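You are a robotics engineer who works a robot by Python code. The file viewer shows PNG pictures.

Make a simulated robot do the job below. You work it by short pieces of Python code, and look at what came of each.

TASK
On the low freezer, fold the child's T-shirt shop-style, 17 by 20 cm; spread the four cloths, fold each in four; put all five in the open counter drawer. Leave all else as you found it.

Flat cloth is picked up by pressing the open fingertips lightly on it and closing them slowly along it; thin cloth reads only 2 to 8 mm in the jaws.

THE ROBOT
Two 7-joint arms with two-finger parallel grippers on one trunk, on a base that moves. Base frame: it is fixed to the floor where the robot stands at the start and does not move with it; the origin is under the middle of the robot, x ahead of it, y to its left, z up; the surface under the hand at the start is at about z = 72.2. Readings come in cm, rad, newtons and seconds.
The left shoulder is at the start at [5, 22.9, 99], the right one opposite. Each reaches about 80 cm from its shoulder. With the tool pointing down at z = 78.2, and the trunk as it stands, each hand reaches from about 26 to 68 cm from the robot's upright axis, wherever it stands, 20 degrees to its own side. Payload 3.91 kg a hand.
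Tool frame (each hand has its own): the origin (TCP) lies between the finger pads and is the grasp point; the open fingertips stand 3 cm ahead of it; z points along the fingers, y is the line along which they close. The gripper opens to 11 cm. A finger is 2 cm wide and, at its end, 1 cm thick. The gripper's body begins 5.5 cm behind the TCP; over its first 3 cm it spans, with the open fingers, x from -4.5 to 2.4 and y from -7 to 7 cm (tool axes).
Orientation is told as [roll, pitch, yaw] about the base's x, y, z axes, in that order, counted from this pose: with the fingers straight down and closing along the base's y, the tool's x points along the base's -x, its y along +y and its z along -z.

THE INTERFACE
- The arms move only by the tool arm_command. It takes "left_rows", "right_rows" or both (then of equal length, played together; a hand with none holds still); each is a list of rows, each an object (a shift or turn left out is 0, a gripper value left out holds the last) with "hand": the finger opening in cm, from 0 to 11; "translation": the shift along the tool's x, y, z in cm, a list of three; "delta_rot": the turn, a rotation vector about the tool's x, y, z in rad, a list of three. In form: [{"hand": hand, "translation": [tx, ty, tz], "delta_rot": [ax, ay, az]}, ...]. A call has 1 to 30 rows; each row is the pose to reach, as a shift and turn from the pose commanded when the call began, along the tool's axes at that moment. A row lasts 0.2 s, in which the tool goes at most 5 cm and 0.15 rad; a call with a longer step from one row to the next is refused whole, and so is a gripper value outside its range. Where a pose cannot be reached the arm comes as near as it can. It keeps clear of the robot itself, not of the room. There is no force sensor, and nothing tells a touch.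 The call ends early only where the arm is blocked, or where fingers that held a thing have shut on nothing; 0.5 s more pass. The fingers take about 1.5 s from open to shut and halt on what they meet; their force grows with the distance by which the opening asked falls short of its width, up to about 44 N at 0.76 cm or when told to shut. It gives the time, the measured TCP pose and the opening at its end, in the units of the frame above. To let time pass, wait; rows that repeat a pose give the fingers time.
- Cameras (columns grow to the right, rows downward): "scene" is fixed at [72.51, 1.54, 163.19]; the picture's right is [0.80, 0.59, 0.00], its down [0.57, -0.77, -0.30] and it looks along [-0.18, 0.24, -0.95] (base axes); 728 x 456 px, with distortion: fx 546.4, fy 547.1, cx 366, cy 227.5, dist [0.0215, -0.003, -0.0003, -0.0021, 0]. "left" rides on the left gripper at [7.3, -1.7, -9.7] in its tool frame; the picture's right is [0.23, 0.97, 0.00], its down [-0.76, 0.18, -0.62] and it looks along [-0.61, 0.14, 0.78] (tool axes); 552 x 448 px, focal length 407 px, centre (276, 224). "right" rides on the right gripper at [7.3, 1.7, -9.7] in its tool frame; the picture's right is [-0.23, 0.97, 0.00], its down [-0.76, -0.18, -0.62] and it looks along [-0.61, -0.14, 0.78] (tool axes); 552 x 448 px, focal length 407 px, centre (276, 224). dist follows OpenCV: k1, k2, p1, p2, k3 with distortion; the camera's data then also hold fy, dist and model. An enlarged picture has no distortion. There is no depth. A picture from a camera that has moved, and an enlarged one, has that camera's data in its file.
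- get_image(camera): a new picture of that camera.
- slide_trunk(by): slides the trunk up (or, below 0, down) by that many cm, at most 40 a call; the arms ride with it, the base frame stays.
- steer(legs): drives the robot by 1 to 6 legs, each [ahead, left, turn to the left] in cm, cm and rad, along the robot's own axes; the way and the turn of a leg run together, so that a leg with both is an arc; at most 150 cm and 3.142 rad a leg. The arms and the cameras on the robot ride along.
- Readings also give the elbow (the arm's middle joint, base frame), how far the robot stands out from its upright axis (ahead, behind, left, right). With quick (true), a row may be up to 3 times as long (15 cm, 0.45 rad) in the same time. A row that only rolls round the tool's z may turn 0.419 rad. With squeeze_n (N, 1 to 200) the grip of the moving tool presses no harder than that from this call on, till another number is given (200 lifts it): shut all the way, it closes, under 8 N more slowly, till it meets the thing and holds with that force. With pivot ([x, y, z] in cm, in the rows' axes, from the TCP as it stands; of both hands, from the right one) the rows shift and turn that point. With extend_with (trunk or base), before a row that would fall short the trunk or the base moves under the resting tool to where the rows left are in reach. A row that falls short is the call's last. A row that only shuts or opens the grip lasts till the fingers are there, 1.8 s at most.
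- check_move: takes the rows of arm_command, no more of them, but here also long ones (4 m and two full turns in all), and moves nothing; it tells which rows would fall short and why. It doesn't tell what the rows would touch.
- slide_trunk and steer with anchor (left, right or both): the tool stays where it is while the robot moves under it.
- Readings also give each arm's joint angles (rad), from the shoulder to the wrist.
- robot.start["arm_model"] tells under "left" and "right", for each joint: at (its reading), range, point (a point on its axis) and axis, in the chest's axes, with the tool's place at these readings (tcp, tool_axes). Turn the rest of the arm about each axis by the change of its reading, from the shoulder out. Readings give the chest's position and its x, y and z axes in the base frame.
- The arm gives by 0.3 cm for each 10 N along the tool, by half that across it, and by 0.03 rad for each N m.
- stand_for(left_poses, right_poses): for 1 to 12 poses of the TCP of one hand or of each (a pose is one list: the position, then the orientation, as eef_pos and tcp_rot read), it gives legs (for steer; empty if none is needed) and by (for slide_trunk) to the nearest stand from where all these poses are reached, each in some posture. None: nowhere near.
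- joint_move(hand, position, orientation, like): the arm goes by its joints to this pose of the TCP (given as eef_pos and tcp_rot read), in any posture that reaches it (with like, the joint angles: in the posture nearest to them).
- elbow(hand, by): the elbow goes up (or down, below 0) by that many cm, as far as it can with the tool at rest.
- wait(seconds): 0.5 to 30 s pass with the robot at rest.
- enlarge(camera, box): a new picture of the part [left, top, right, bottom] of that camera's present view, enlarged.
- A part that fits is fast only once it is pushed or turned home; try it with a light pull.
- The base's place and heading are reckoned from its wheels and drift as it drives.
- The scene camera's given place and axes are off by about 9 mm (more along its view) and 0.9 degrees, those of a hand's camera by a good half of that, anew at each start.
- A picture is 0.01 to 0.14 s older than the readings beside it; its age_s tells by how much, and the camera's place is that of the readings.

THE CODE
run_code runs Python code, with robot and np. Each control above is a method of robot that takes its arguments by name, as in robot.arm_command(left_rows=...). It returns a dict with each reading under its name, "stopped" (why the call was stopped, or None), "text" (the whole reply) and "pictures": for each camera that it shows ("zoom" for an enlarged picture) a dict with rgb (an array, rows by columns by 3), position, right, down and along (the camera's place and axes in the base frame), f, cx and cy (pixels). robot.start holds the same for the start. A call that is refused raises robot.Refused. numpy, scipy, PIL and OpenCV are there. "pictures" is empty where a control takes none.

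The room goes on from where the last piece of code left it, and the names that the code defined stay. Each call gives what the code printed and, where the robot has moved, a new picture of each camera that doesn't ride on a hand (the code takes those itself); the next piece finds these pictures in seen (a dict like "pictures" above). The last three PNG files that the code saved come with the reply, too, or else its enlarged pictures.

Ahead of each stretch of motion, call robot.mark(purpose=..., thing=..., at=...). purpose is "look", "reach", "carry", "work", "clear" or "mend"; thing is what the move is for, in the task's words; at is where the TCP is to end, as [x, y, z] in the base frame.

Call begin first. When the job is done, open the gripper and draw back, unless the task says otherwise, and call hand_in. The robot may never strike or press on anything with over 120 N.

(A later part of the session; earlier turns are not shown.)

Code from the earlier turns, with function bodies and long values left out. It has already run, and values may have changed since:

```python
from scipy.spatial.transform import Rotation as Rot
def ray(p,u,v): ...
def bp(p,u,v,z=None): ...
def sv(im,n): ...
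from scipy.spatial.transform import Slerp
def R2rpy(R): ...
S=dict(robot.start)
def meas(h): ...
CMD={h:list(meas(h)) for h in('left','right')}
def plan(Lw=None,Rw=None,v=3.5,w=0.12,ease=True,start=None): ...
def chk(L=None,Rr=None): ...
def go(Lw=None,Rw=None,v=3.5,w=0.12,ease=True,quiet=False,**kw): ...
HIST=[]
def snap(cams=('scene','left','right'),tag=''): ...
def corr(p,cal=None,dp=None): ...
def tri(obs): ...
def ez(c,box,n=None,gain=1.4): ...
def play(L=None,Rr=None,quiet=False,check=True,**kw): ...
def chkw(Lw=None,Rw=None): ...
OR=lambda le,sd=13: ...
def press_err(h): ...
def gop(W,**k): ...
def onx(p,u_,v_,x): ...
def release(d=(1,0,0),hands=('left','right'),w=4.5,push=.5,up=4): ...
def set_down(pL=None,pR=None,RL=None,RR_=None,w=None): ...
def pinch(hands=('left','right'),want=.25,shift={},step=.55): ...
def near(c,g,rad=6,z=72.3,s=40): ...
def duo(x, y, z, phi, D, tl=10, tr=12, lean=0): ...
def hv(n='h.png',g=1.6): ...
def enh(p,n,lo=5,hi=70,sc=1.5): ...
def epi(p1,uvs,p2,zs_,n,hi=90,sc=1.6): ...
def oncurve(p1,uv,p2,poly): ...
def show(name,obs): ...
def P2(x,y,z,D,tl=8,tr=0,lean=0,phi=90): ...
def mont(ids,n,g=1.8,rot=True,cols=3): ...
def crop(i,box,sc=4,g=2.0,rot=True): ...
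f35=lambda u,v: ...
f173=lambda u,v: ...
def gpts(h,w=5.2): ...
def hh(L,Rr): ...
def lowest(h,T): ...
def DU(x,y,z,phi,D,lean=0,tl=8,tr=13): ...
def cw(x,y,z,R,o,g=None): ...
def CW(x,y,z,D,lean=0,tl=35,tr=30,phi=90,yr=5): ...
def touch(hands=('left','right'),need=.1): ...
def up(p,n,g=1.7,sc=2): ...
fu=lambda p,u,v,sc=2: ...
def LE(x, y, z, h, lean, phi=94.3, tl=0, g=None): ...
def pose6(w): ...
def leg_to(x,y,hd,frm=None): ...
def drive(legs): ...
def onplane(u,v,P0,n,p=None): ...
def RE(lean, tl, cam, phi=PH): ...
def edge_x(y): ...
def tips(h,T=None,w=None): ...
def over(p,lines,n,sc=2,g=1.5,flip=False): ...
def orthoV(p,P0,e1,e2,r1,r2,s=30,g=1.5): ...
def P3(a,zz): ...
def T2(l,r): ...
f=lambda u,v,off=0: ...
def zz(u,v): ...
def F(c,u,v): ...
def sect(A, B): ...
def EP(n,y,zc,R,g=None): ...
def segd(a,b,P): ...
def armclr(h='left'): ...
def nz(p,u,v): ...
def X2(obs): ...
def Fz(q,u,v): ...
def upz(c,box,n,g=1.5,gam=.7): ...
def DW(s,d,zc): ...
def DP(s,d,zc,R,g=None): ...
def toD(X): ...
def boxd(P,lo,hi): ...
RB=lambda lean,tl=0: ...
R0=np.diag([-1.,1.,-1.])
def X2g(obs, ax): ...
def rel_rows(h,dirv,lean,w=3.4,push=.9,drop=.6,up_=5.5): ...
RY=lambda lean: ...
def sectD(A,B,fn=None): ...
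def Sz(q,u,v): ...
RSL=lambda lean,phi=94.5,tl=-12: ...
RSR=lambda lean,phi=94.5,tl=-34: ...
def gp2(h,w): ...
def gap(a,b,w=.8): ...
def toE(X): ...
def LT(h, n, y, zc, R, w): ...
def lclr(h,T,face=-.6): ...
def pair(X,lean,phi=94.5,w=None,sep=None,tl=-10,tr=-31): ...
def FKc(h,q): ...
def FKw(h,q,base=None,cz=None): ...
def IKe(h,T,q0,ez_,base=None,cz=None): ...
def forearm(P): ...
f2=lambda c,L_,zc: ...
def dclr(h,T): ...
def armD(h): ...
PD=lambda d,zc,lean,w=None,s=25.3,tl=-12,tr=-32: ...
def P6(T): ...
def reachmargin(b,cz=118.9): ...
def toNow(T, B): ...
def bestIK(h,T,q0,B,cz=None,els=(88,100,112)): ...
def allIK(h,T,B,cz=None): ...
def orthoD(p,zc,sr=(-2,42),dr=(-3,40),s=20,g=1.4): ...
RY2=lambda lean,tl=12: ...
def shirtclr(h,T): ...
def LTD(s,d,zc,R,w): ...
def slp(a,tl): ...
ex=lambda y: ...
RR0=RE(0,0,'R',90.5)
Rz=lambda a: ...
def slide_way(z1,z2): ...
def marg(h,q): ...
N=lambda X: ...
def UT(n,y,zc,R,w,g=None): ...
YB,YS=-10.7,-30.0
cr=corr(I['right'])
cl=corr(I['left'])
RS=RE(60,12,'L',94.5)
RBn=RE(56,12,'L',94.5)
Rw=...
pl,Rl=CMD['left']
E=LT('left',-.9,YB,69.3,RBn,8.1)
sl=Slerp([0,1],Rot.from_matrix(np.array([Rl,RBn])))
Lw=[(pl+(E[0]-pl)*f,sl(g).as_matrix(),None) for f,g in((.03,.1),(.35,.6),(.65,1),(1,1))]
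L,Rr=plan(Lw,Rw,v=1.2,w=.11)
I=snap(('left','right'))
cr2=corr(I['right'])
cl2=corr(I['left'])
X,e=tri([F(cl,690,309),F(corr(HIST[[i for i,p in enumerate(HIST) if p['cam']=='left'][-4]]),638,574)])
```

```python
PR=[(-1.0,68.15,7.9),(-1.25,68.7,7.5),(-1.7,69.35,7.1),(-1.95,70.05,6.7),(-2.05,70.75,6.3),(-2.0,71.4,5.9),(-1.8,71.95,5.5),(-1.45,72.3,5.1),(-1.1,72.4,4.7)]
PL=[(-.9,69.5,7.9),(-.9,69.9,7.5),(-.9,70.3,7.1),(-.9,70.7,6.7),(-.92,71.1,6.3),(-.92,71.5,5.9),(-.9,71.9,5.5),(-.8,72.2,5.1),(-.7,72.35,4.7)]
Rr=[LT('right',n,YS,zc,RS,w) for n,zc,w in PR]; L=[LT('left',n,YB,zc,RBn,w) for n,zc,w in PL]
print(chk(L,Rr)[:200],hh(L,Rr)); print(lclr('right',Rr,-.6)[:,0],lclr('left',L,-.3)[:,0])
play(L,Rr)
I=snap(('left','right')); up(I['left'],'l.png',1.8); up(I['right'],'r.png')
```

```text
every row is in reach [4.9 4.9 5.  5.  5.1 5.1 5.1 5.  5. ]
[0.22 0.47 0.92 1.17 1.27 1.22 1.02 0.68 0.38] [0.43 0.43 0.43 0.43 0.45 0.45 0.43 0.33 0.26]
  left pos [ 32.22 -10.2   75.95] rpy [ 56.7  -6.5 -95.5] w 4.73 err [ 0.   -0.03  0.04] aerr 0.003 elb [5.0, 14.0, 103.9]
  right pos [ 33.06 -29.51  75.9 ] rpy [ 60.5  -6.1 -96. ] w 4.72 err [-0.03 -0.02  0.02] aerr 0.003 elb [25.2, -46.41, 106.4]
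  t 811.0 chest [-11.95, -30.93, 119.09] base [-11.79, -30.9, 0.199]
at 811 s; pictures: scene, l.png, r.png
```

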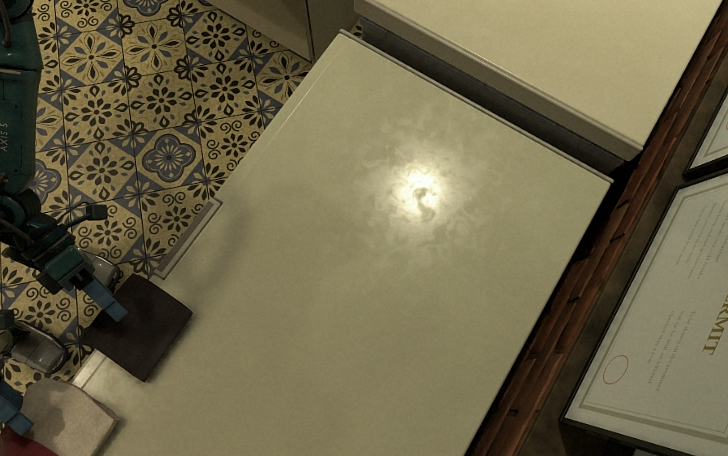

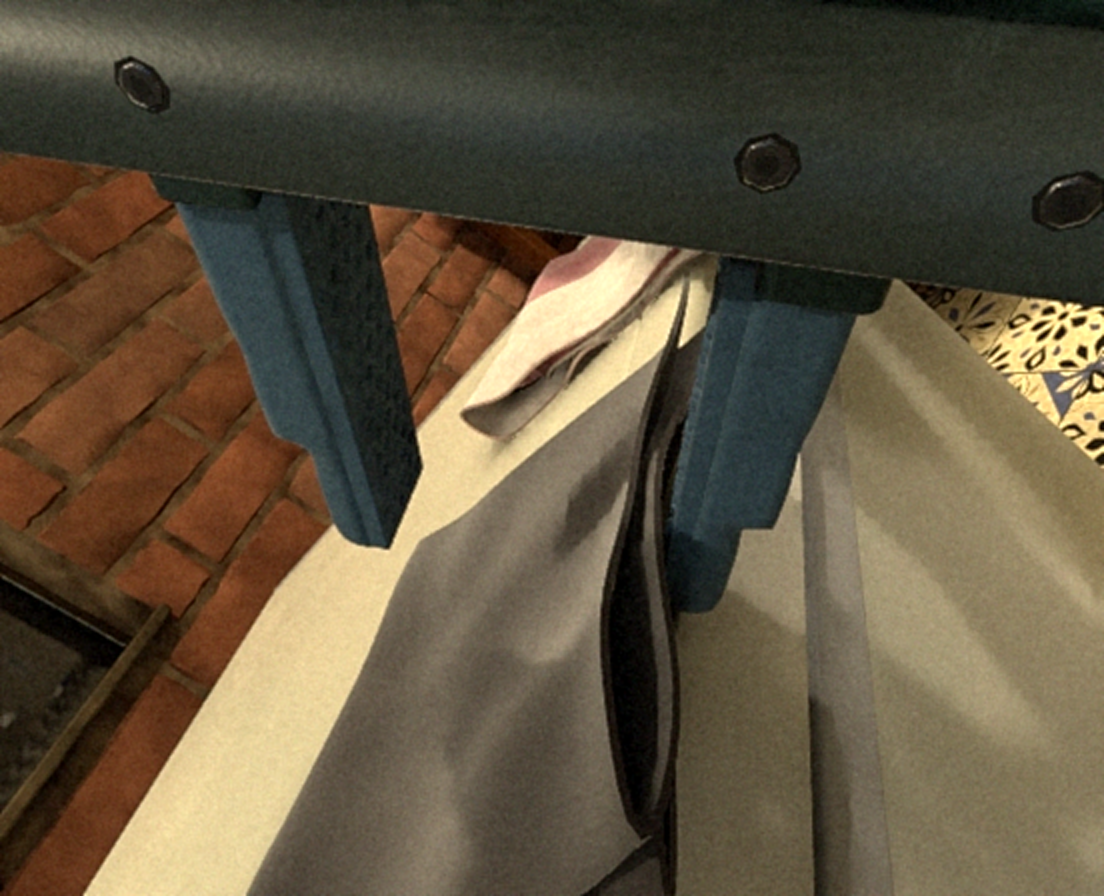

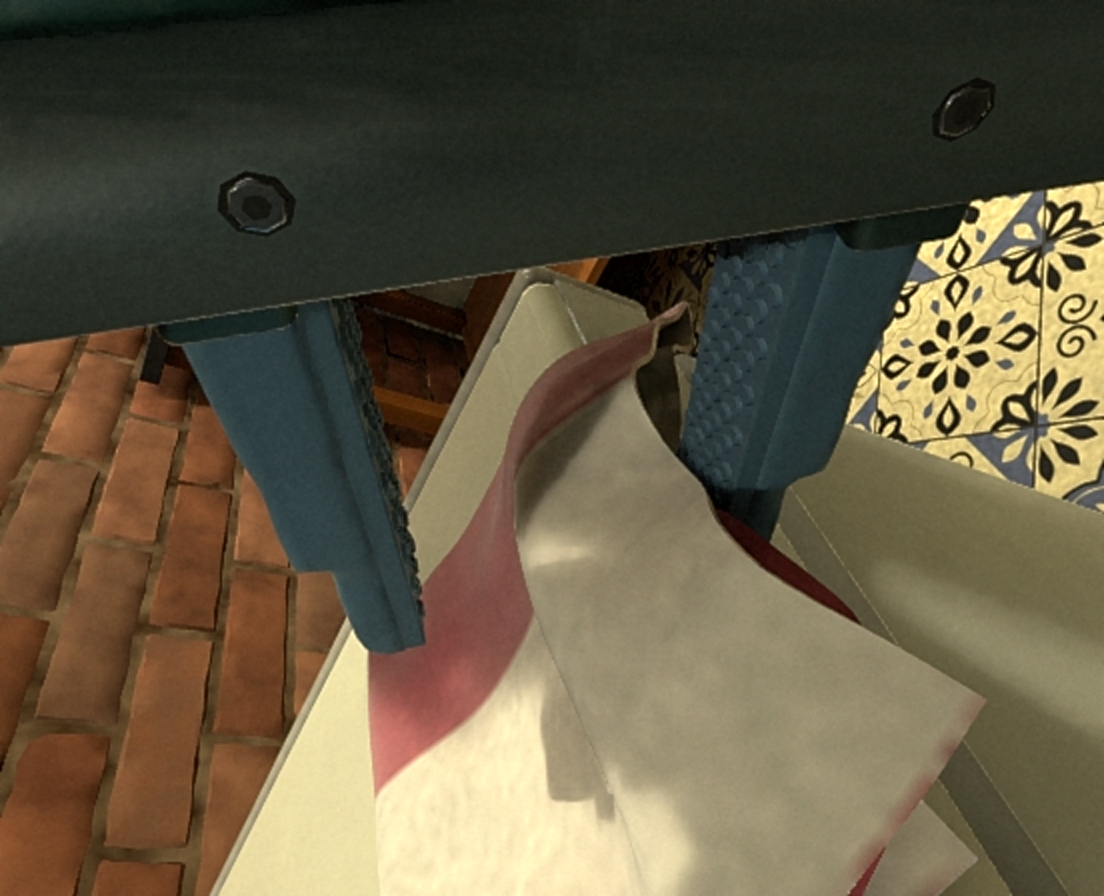

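```python
z1=upz('right',(40,0,300,310),'z1.png',1.5,.65); z2=upz('left',(160,100,290,330),'z2.png',2.2,.55)
cr3=corr(I['right']); cl3=corr(I['left']); print(N(cr3['position']))
pR,RR=meas('right')
def tool_hit(c,u,v,h,axis,val):
    p,R=meas(h); d=ray(*F(c,u,v)); o=R.T@(c['position']-p); d=R.T@d; t=(val-o[axis])/d[axis]; return np.round(o+t*d,2)
print('b sign',RR[2,1])
for uv in((680,455),(718,512),(760,565)): print(uv,tool_hit(cr3,*uv,'right',1,-np.sign(RR[2,1])*2.25))
print([N(bp(*F(cr3,540,625),zc)) for zc in(73.5,74,74.5,75)])
```

```text
[-8.2, -21.05, 81.31]
b sign 0.865415207520601
(680, 455) [-0.65 -2.25  1.4 ]
(718, 512) [ 0.91 -2.25  0.87]
(760, 565) [ 2.24 -2.25  0.24]
[[2.35, -30.42, 73.5], [1.67, -29.82, 74.0], [1.0, -29.22, 74.5], [0.32, -28.62, 75.0]]
at 811 s; pictures: z1.png, z2.png
```

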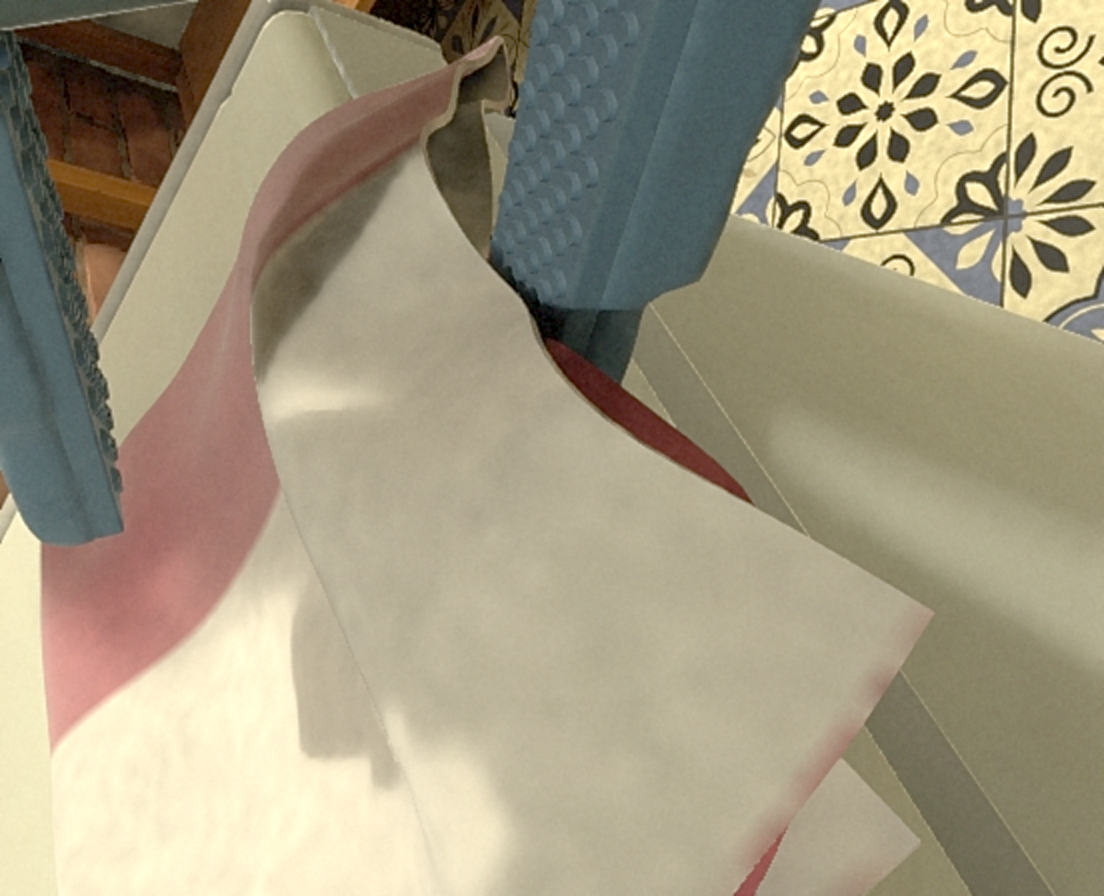

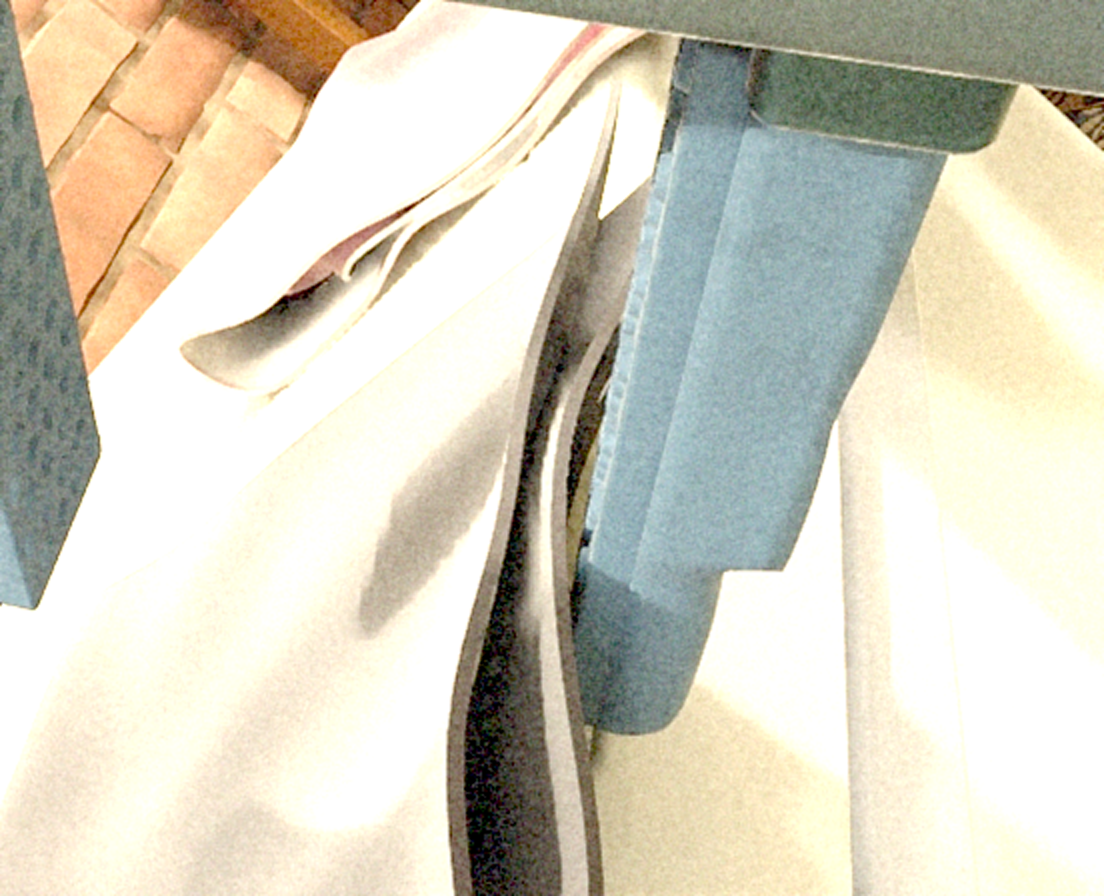

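```python
ws=[4.0,3.3,2.6,2.0,1.5,1.0,.5,0,0,0]
Rr=[LT('right',-1.05,YS,72.42,RS,max(w,.55))[:2]+(w,) for w in ws]; L=[LT('left',-.68,YB,72.38,RBn,max(w,.55))[:2]+(w,) for w in ws]
play(L,Rr)
I=snap(('left','right')); up(I['left'],'l0.png',1.8); up(I['right'],'r0.png')
```

```text
left pos [ 31.21 -10.3   74.5 ] rpy [ 57.2  -6.5 -95.4] w 0.63 err [ 0.13 -0.04  0.28] aerr 0.012 elb [4.59, 13.59, 102.99]
  right pos [ 31.98 -29.58  74.3 ] rpy [ 61.3  -5.7 -96.1] w 0.61 err [-0.12 -0.01  0.2 ] aerr 0.014 elb [24.41, -45.9, 104.9]
  t 818.3 chest [-12.01, -30.95, 119.0] base [-11.79, -30.9, 0.199]
at 818 s; pictures: scene, l0.png, r0.png
```

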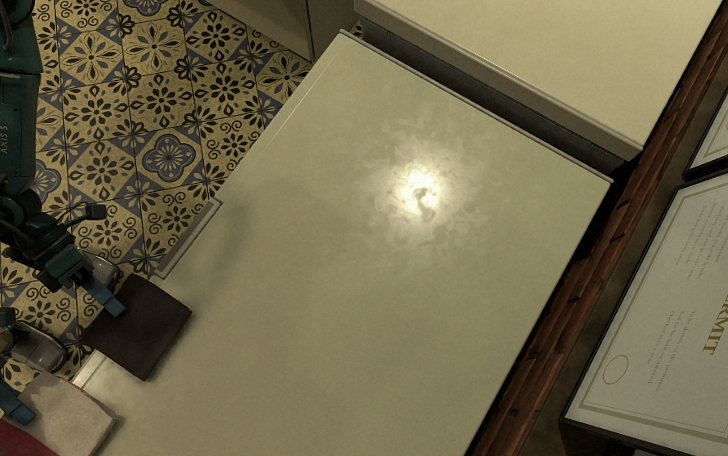

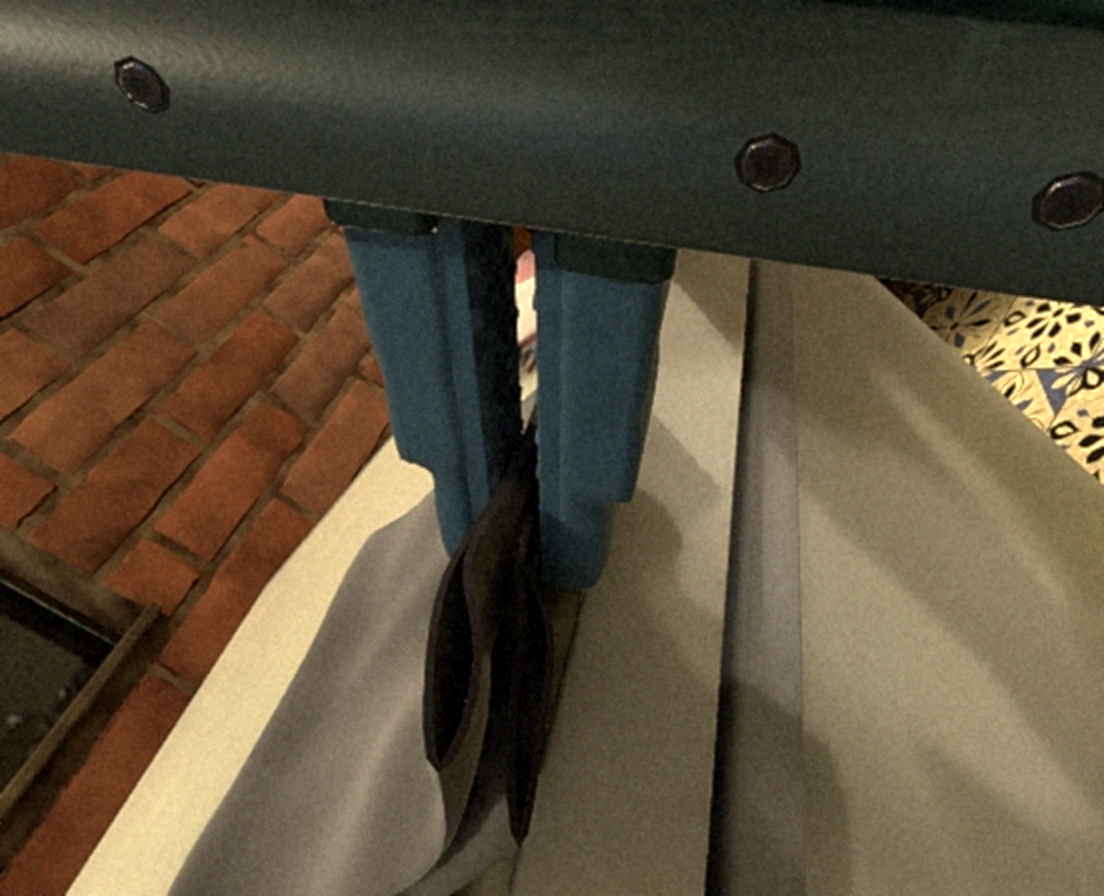

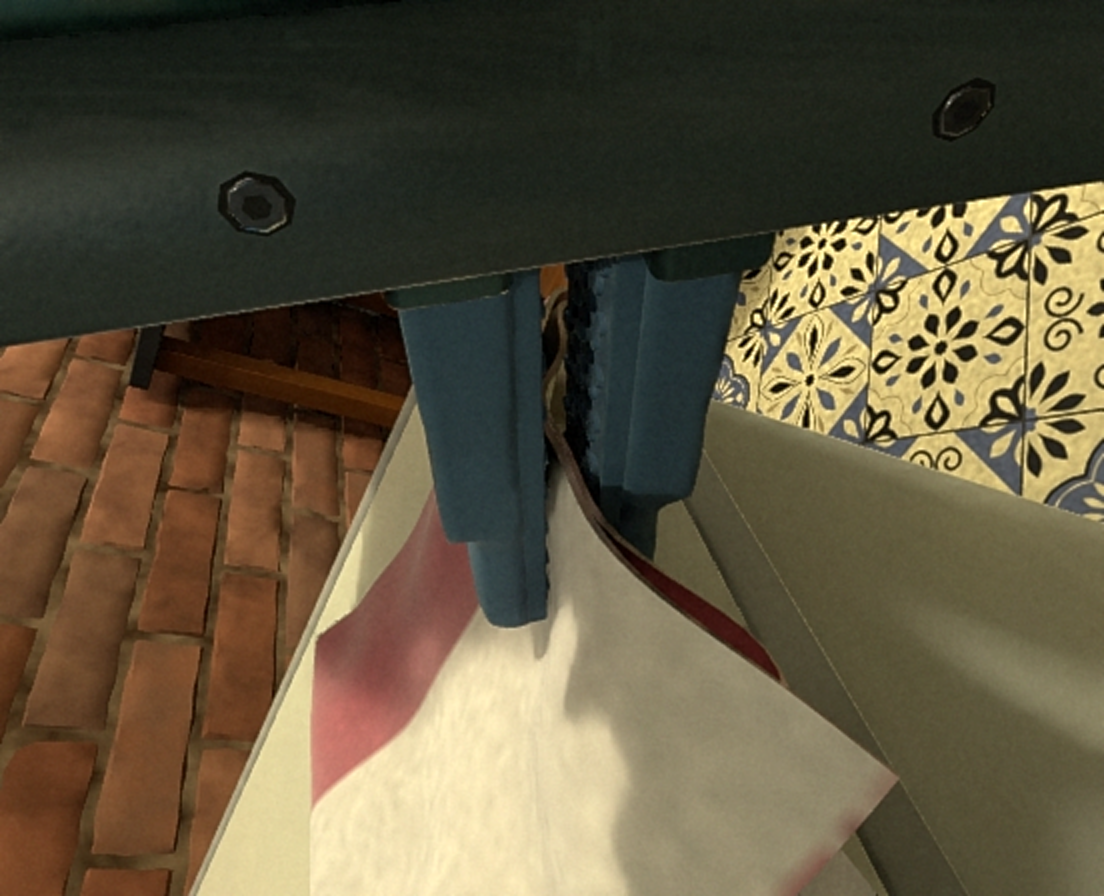

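```python
robot.mark(purpose='carry',thing='brown and striped cloths',at=list(DW(9,15,84)))
Lw=[EP(-.5,YB,74.0,RE(54,12,'L',94.5)),EP(0.6,YB,78.0,RE(44,12,'L',94.5))]
Rw=[EP(-.9,YS,74.0,RE(57,12,'L',94.5)),EP(0.2,YS,78.0,RE(46,12,'L',94.5))]
go(Lw,Rw,v=1.8)
I=snap(('left','right')); up(I['left'],'l0.png',2); up(I['right'],'r0.png')
```

```text
Traceback (most recent call last):
  File "code345", line 2, in <module>
    Lw=[EP(-.5,YB,74.0,RE(54,12,'L',94.5)),EP(0.6,YB,78.0,RE(44,12,'L',94.5))]
                       ~~^^^^^^^^^^^^^^^^
  File "code226", line 10, in RE
    return Q@tilt(tl,phi+180,phi-180 if cam=='L' else phi)
             ~~~~^^^^^^^^^^^^^^^^^^^^^^^^^^^^^^^^^^^^^^^^^
  File "code8", line 19, in tilt
    return Rot.from_rotvec(axis*np.radians(t)).as_matrix()@RR(0,0,yaw)
                                                           ~~^^^^^^^^^
TypeError: 'numpy.ndarray' object is not callable
at 818 s; pictures: none, as the robot has not moved
```

```python
def RR(r,p,y): return Rot.from_euler('xyz',[r,p,y],degrees=True).as_matrix()@R0
assert np.abs(RE(60,12,'L',94.5)-RS).max()<1e-9 and np.abs(RE(0,0,'R',90.5)-RR0).max()<1e-9
Lw=[EP(-.5,YB,74.0,RE(54,12,'L',94.5)),EP(0.6,YB,78.0,RE(44,12,'L',94.5))]
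Rw=[EP(-.9,YS,74.0,RE(57,12,'L',94.5)),EP(0.2,YS,78.0,RE(46,12,'L',94.5))]
go(Lw,Rw,v=1.8)
I=snap(('left','right')); up(I['left'],'l0.png',2); up(I['right'],'r0.png')
```

```text
left pos [ 32.55 -10.34  80.15] rpy [ 44.9  -8.8 -93.8] w 0.52 err [-0.04 -0.09  0.07] aerr 0.006 elb [7.48, 15.1, 109.6]
  right pos [ 33.6  -29.58  80.09] rpy [ 46.6  -8.1 -94.2] w 0.49 err [-0.04 -0.03  0.09] aerr 0.004 elb [27.4, -49.4, 111.31]
  t 819.8 chest [-11.96, -30.92, 119.14] base [-11.79, -30.9, 0.199]
at 820 s; pictures: scene, l0.png, r0.png
```

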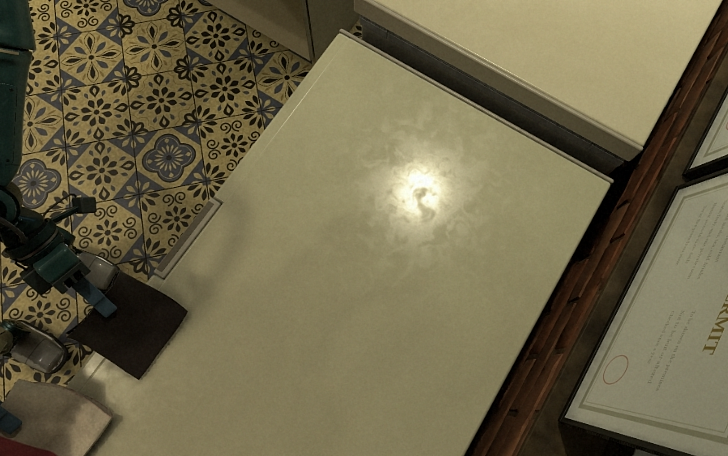

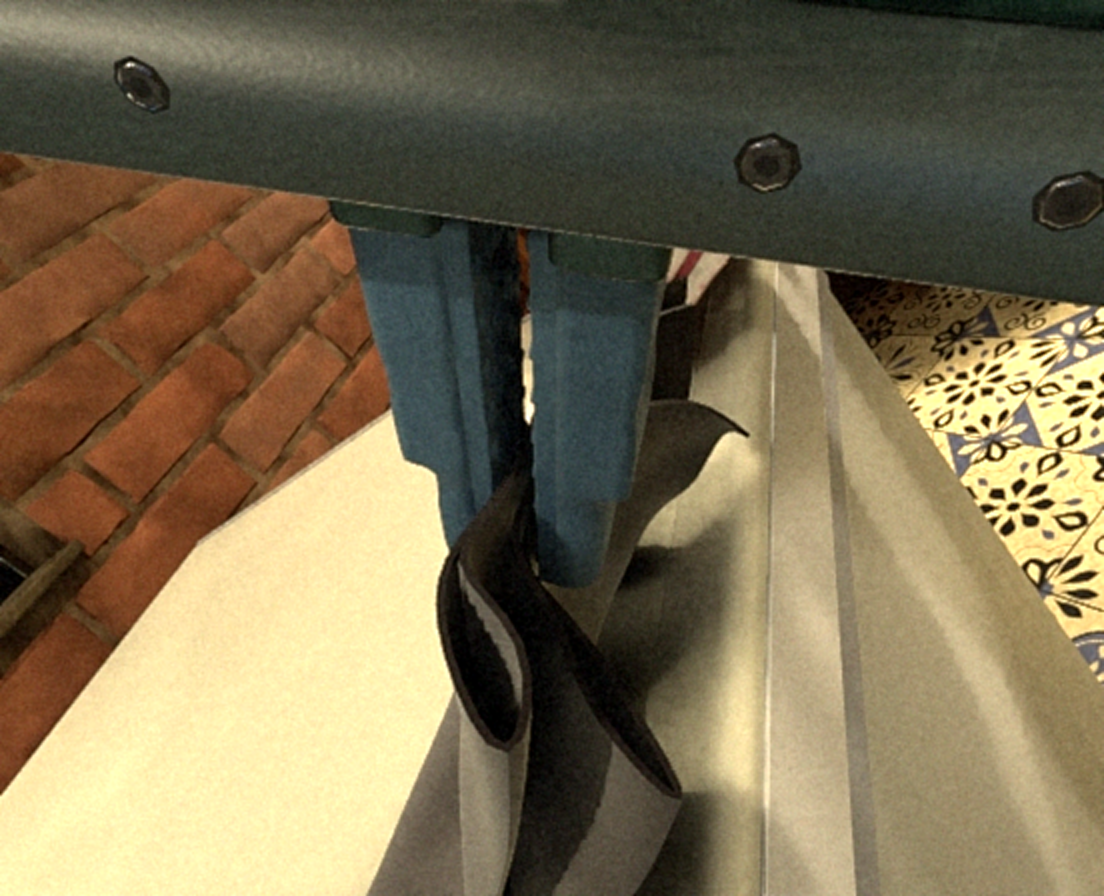

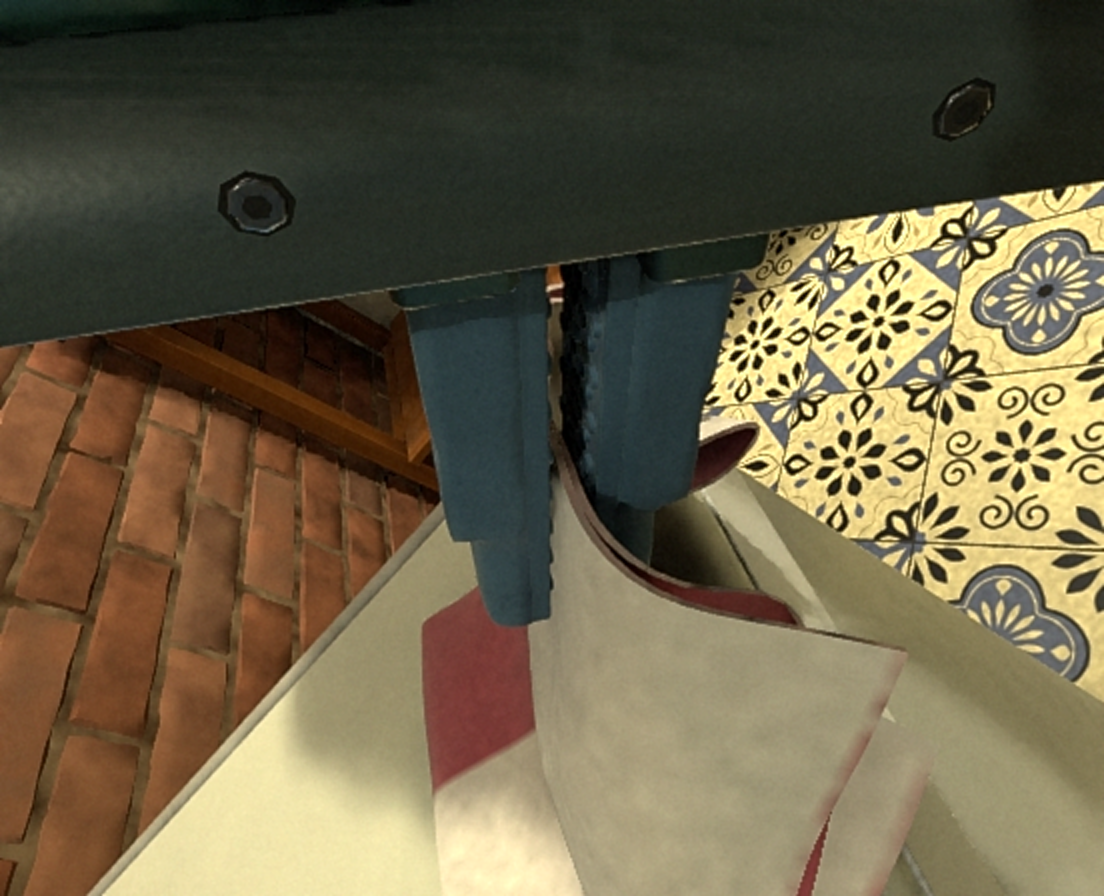

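```python
z1=upz('left',(170,30,350,270),'z1.png',1.9,.55); z2=upz('right',(70,0,310,260),'z2.png',1.6,.6); z3=upz('left',(170,230,300,345),'z3.png',1.6,.6)
```

```text
at 820 s; pictures: z1.png, z2.png, z3.png
```

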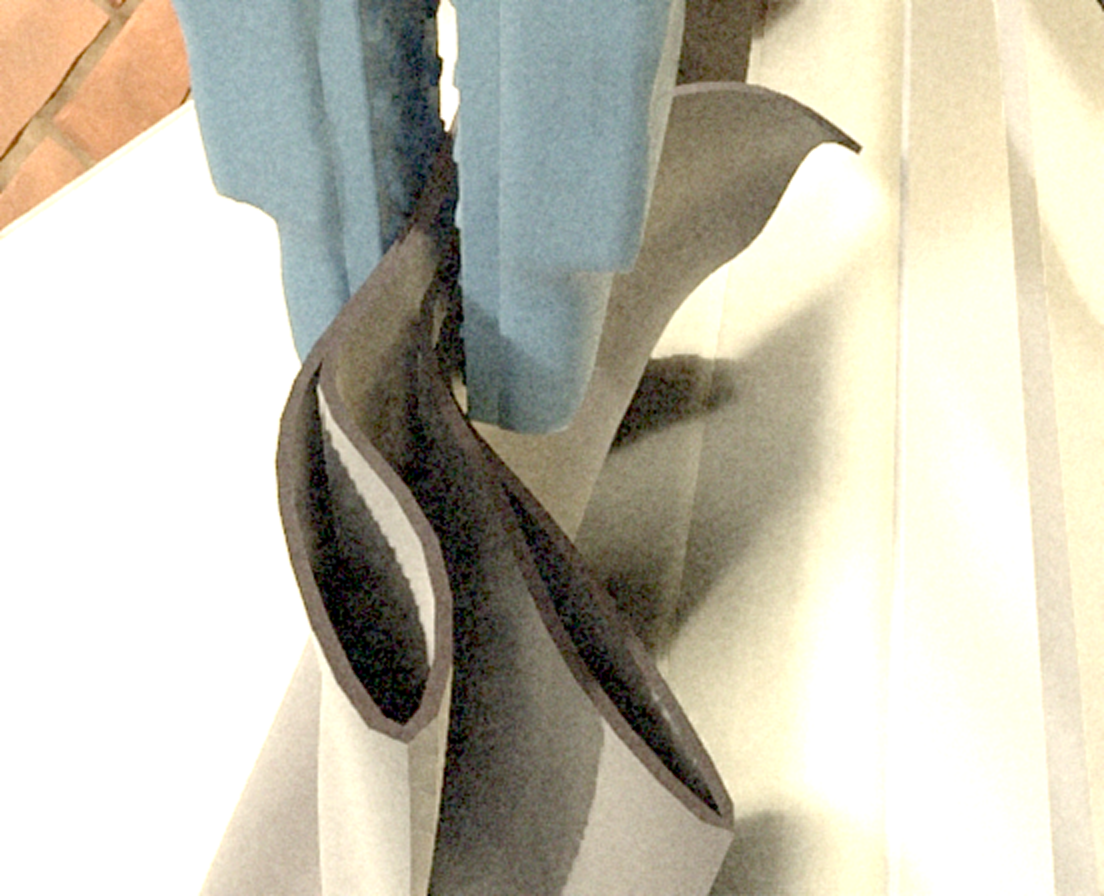

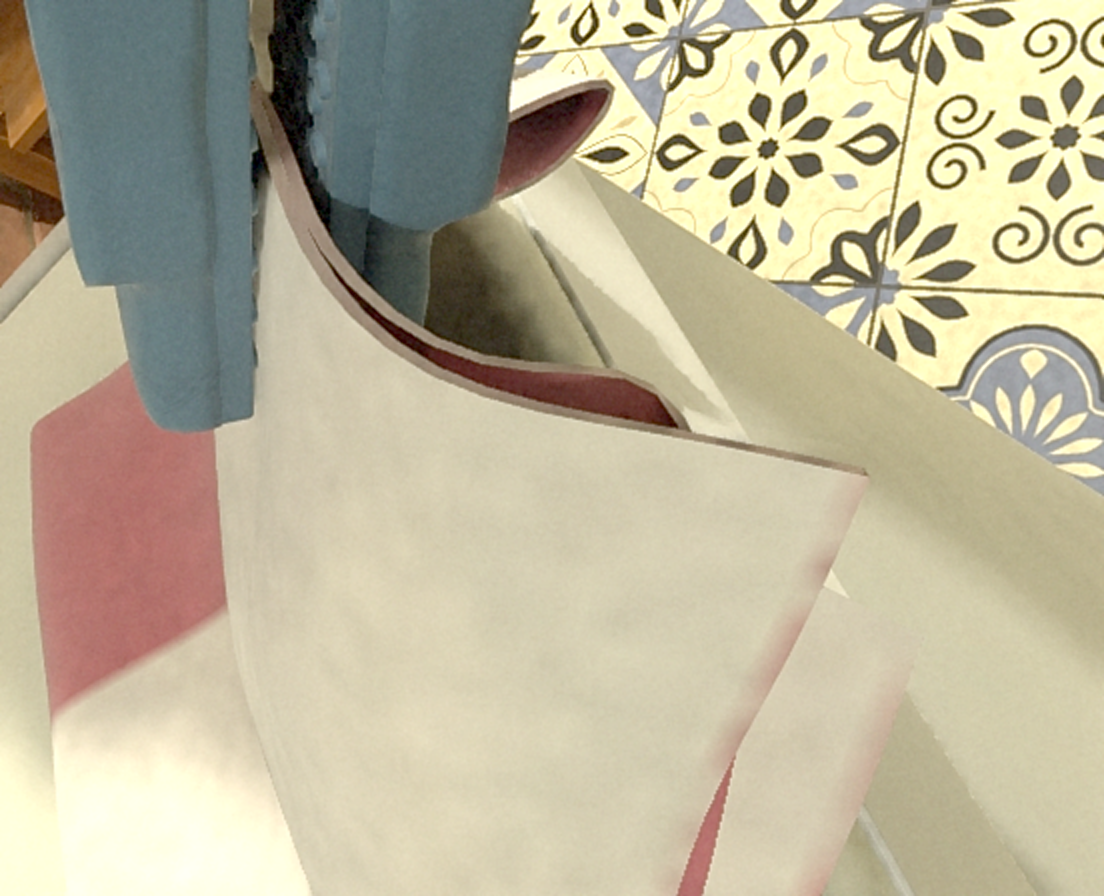

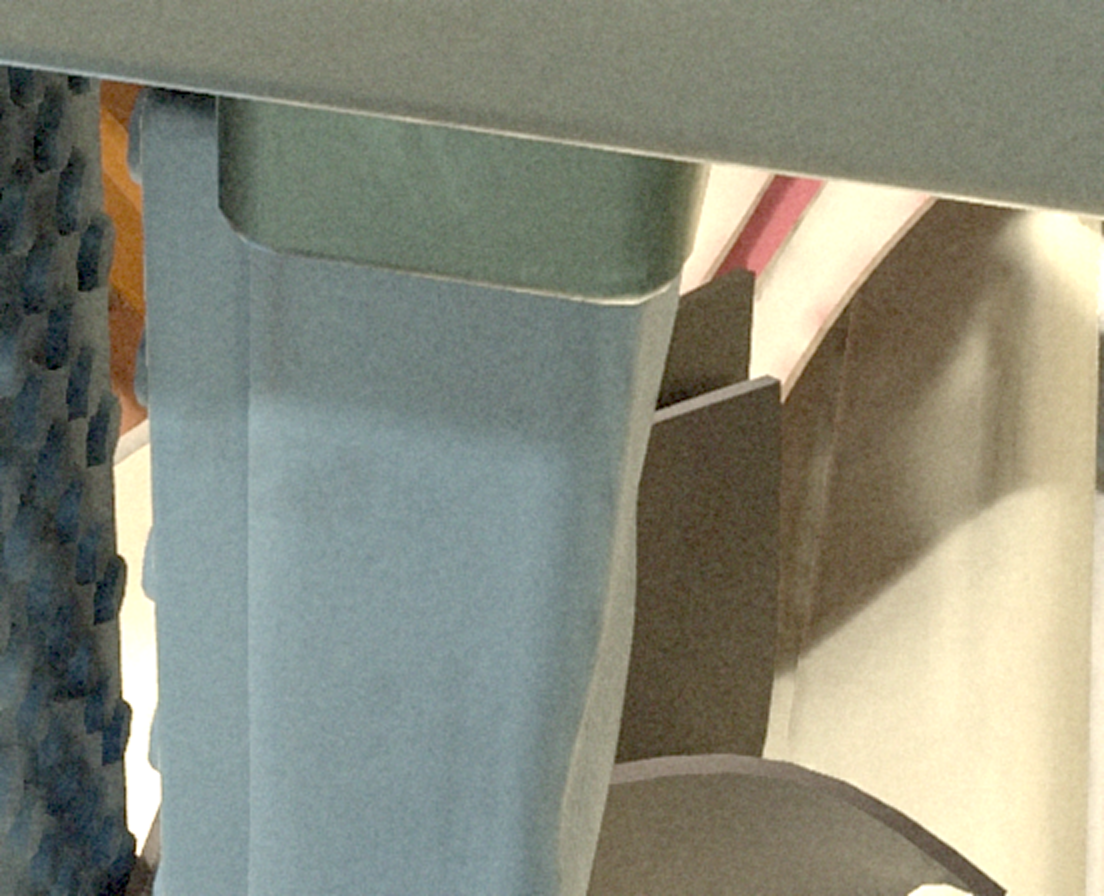

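```python
qL=np.array(S['left_joint angles']); qR=np.array(S['right_joint angles'])
WR=[DP(8.3,14,106,RB(12,12)),DP(8.3,27.5,94,RB(20,12)),DP(8.3,24,86,RB(28,12)),DP(8.3,18,80.8,RB(32,12))]
WL=[DP(35,8,107,RY2(12,12)),DP(20,8.7,106,RY2(15,12)),DP(4.6,8.7,92,RY2(22,12)),DP(8,8.7,86,RY2(32,12)),DP(13,8.7,81.5,RY2(40,12))]
for D in[(-21,6,94),(-21,3,94),(-17,4,94),(-17,4,100),(-25,4,88)]:
    Bd=(D[0],D[1],np.radians(D[2])); o=[]
    for h,W,q0 in(('right',WR,qR),('left',WL,qL)):
        r_=[]
        for T in W:
            q0,P,e=IKe(h,T,q0,108 if T[0][2]<100 else 122,Bd,119); r_.append((*marg(h,q0),int(P[3][2]))+(('ERR',round(e,1)) if e>.05 else ()))
        print(D,h,r_)
print([ (np.round(p['base'],2).tolist()) for p in HIST[::25]])
```

```text
(-21, 6, 94) right [(0.12, 6, 122), (0.26, 6, 108), (0.41, 5, 107), (0.34, 5, 107)]
(-21, 6, 94) left [(0.28, 6, 121), (0.44, 6, 122), (0.53, 2, 108), (0.74, 2, 107), (0.47, 7, 107)]
(-21, 3, 94) right [(0.15, 6, 122), (0.16, 5, 108), (0.4, 5, 107), (0.36, 5, 107)]
(-21, 3, 94) left [(0.26, 6, 121), (0.41, 6, 122), (0.47, 2, 108), (0.68, 2, 107), (0.39, 7, 107)]
(-17, 4, 94) right [(0.13, 6, 122), (0.05, 5, 108), (0.39, 5, 107), (0.38, 5, 107)]
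(-17, 4, 94) left [(0.23, 6, 121), (0.4, 6, 122), (0.52, 6, 108), (0.7, 7, 107), (0.35, 7, 107)]
(-17, 4, 100) right [(0.11, 6, 122), (0.25, 5, 108), (0.41, 5, 107), (0.37, 5, 107)]
(-17, 4, 100) left [(0.22, 6, 121), (0.38, 6, 121), (0.45, 2, 108), (0.63, 7, 107), (0.29, 7, 107)]
(-25, 4, 88) right [(0.16, 6, 122), (0.18, 5, 108), (0.41, 5, 107), (0.34, 5, 107)]
(-25, 4, 88) left [(0.31, 6, 121), (0.46, 6, 122), (0.53, 2, 108), (0.74, 2, 107), (0.55, 7, 107)]
[[-0.33, -0.03, 0.0], [4.17, -3.47, 0.0], [4.17, -3.47, 0.0], [4.17, -3.47, 0.0], [4.17, -3.47, 0.0], [4.17, -3.47, 0.0], [4.17, -3.47, 0.0], [4.17, -3.47, 0.0], [4.17, -3.47, 0.0], [4.17, -3.47, 0.0], [4.16, -3.47, 0.0], [4.17, -3.47, 0.0], [4.17, -3.47, 0.0], [4.17, -3.47, 0.0], [4.17, -3.47, 0.0], [4.17, -3.47, 0.0], [4.17, -3.47, 0.0], [-9.81, 3.72, 0.35], [-20.56, 5.91, 1.65], [-10.51, -16.79, 0.15], [-31.28, 4.46, 1.72], [-31.28, 4.46, 1.72], [0.22, -20.43, -0.19]]
at 820 s; pictures: none, as the robot has not moved
```

```python
D=(-21,6,np.radians(94))
TR=toNow(WR[0],D); TL=toNow(WL[0],D); print(np.round(TR[0],1),np.round(TL[0],1),np.round(np.degrees(R2rpy(TL[1]))))
Lw=[EP(3.2,YB,83,RE(30,12,'L',94.5)),EP(4,YB+1,90,RE(20,12,'L',85)),EP(0,YB+5,100,RE(14,12,'L',50)),TL]
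Rw=[EP(2.8,YS,83,RE(32,12,'L',94.5)),EP(4.2,YS,90,RE(20,12,'L',95)),EP(3,YS+1,100,RE(14,12,'L',99)),TR]
L,Rr=plan(Lw,Rw,v=3.0,w=.11); print(len(L),chk(L,Rr)[:400]); print(hh(L,Rr))
```

```text
[ 35.3 -27.2 108.8] [ 25.1  -2.  109.8] [  12.  -12. -171.]
18 every row is in reach
[5.  5.  5.  5.3 5.6 5.9 5.9 6.  6.2 6.6 6.9 7.2 7.2 7.5 8.1 8.9 9.3 9.3]
at 820 s; pictures: scene
```

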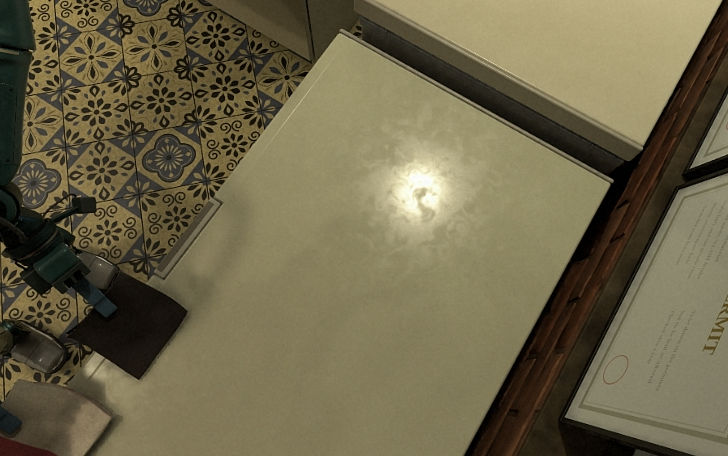

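```python
play(L,Rr)
I=snap(); up(I['left'],'l0.png',1.8); up(I['right'],'r0.png')
q=ez('scene',(0,200,220,456)); sv(np.clip((q['rgb']/255.)**.65*255*1.3,0,255).astype(np.uint8),'zs.png')
```

```text
left pos [ 25.11  -2.07 109.9 ] rpy [  12.4  -11.6 -170.6] w 0.41 err [-0.03 -0.03  0.08] aerr 0.004 elb [2.9, 18.9, 126.89]
  right pos [ 35.24 -27.16 108.88] rpy [ 12.3 -11.8 -80.8] w 0.47 err [-0.09  0.    0.06] aerr 0.003 elb [27.09, -53.9, 128.3]
  t 823.9 chest [-11.96, -30.92, 119.03] base [-11.79, -30.9, 0.199]
at 824 s; pictures: scene, l0.png, r0.png, zs.png
```

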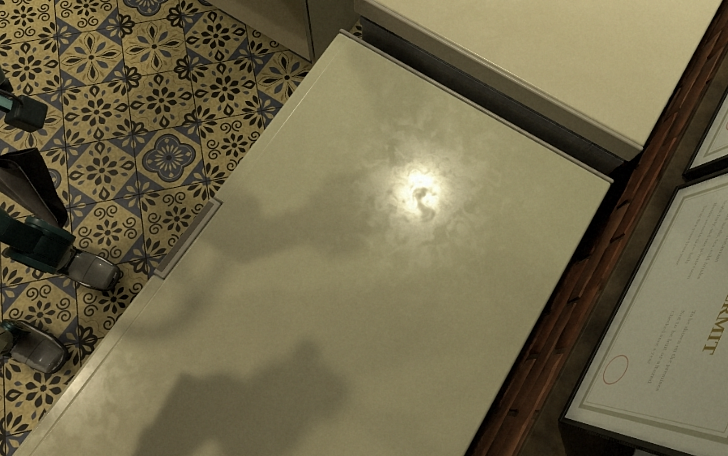

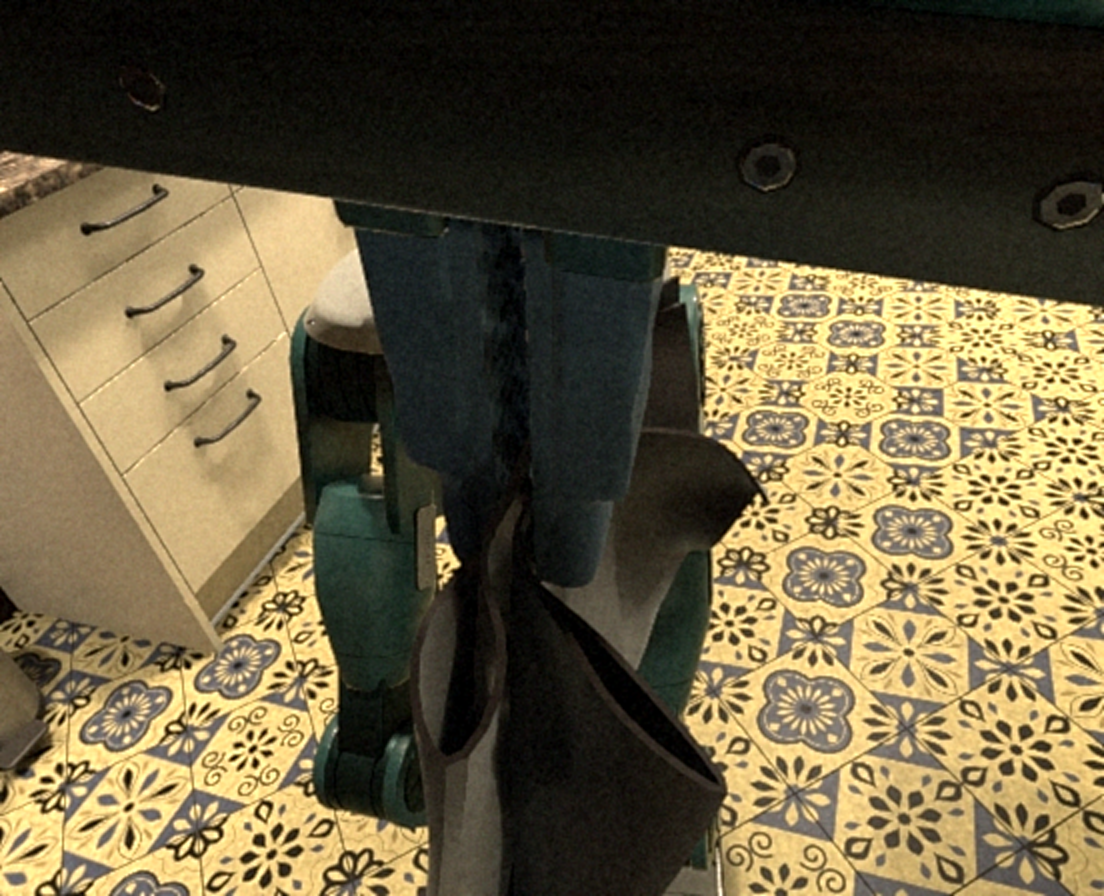

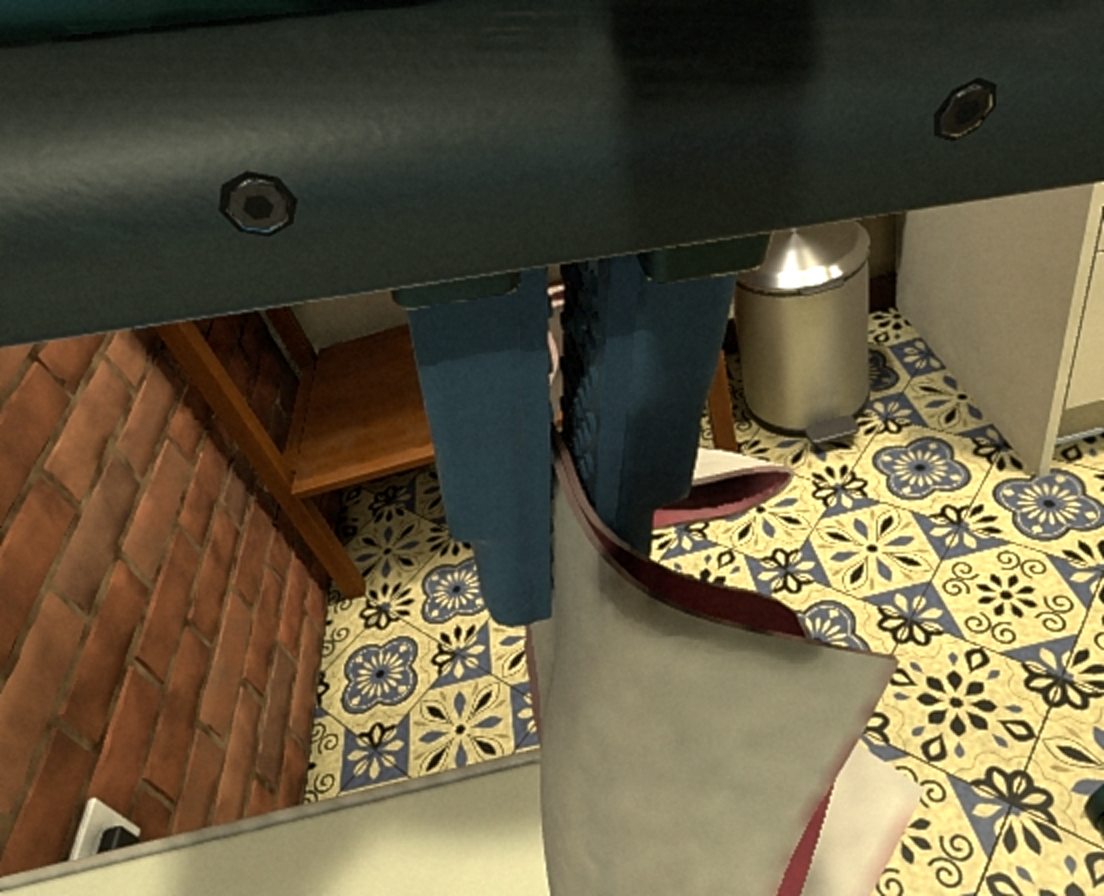

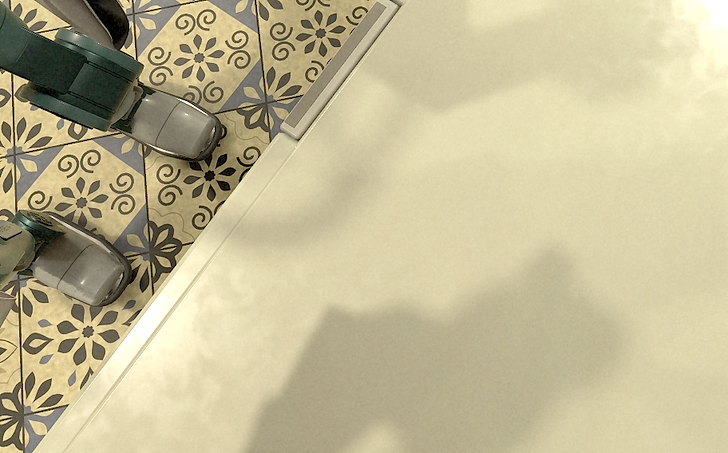

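```python
lg=leg_to(-21,6,94); print(lg)
drive([lg])
I=snap(); up(I['left'],'l0.png',1.8); up(I['right'],'r0.png')
```

```text
[25.962818428079636, 32.42242049587229, 1.4416094968746698]
None cut short: leg 1
  left pos [-45.76  46.08 109.85] rpy [ 12.4 -11.5 -87.1] w 0.41 err [0. 0. 0.] aerr 0.000 elb [-68.99, 26.3, 126.9]
  right pos [-19.66  53.37 108.83] rpy [ 12.1 -11.8   3.1] w 0.47 err [0. 0. 0.] aerr 0.000 elb [6.08, 42.3, 128.21]
  t 828.2 chest [-21.2, 6.04, 119.03] base [-21.39, 6.05, 1.658]
at 829 s; pictures: scene, l0.png, r0.png
```

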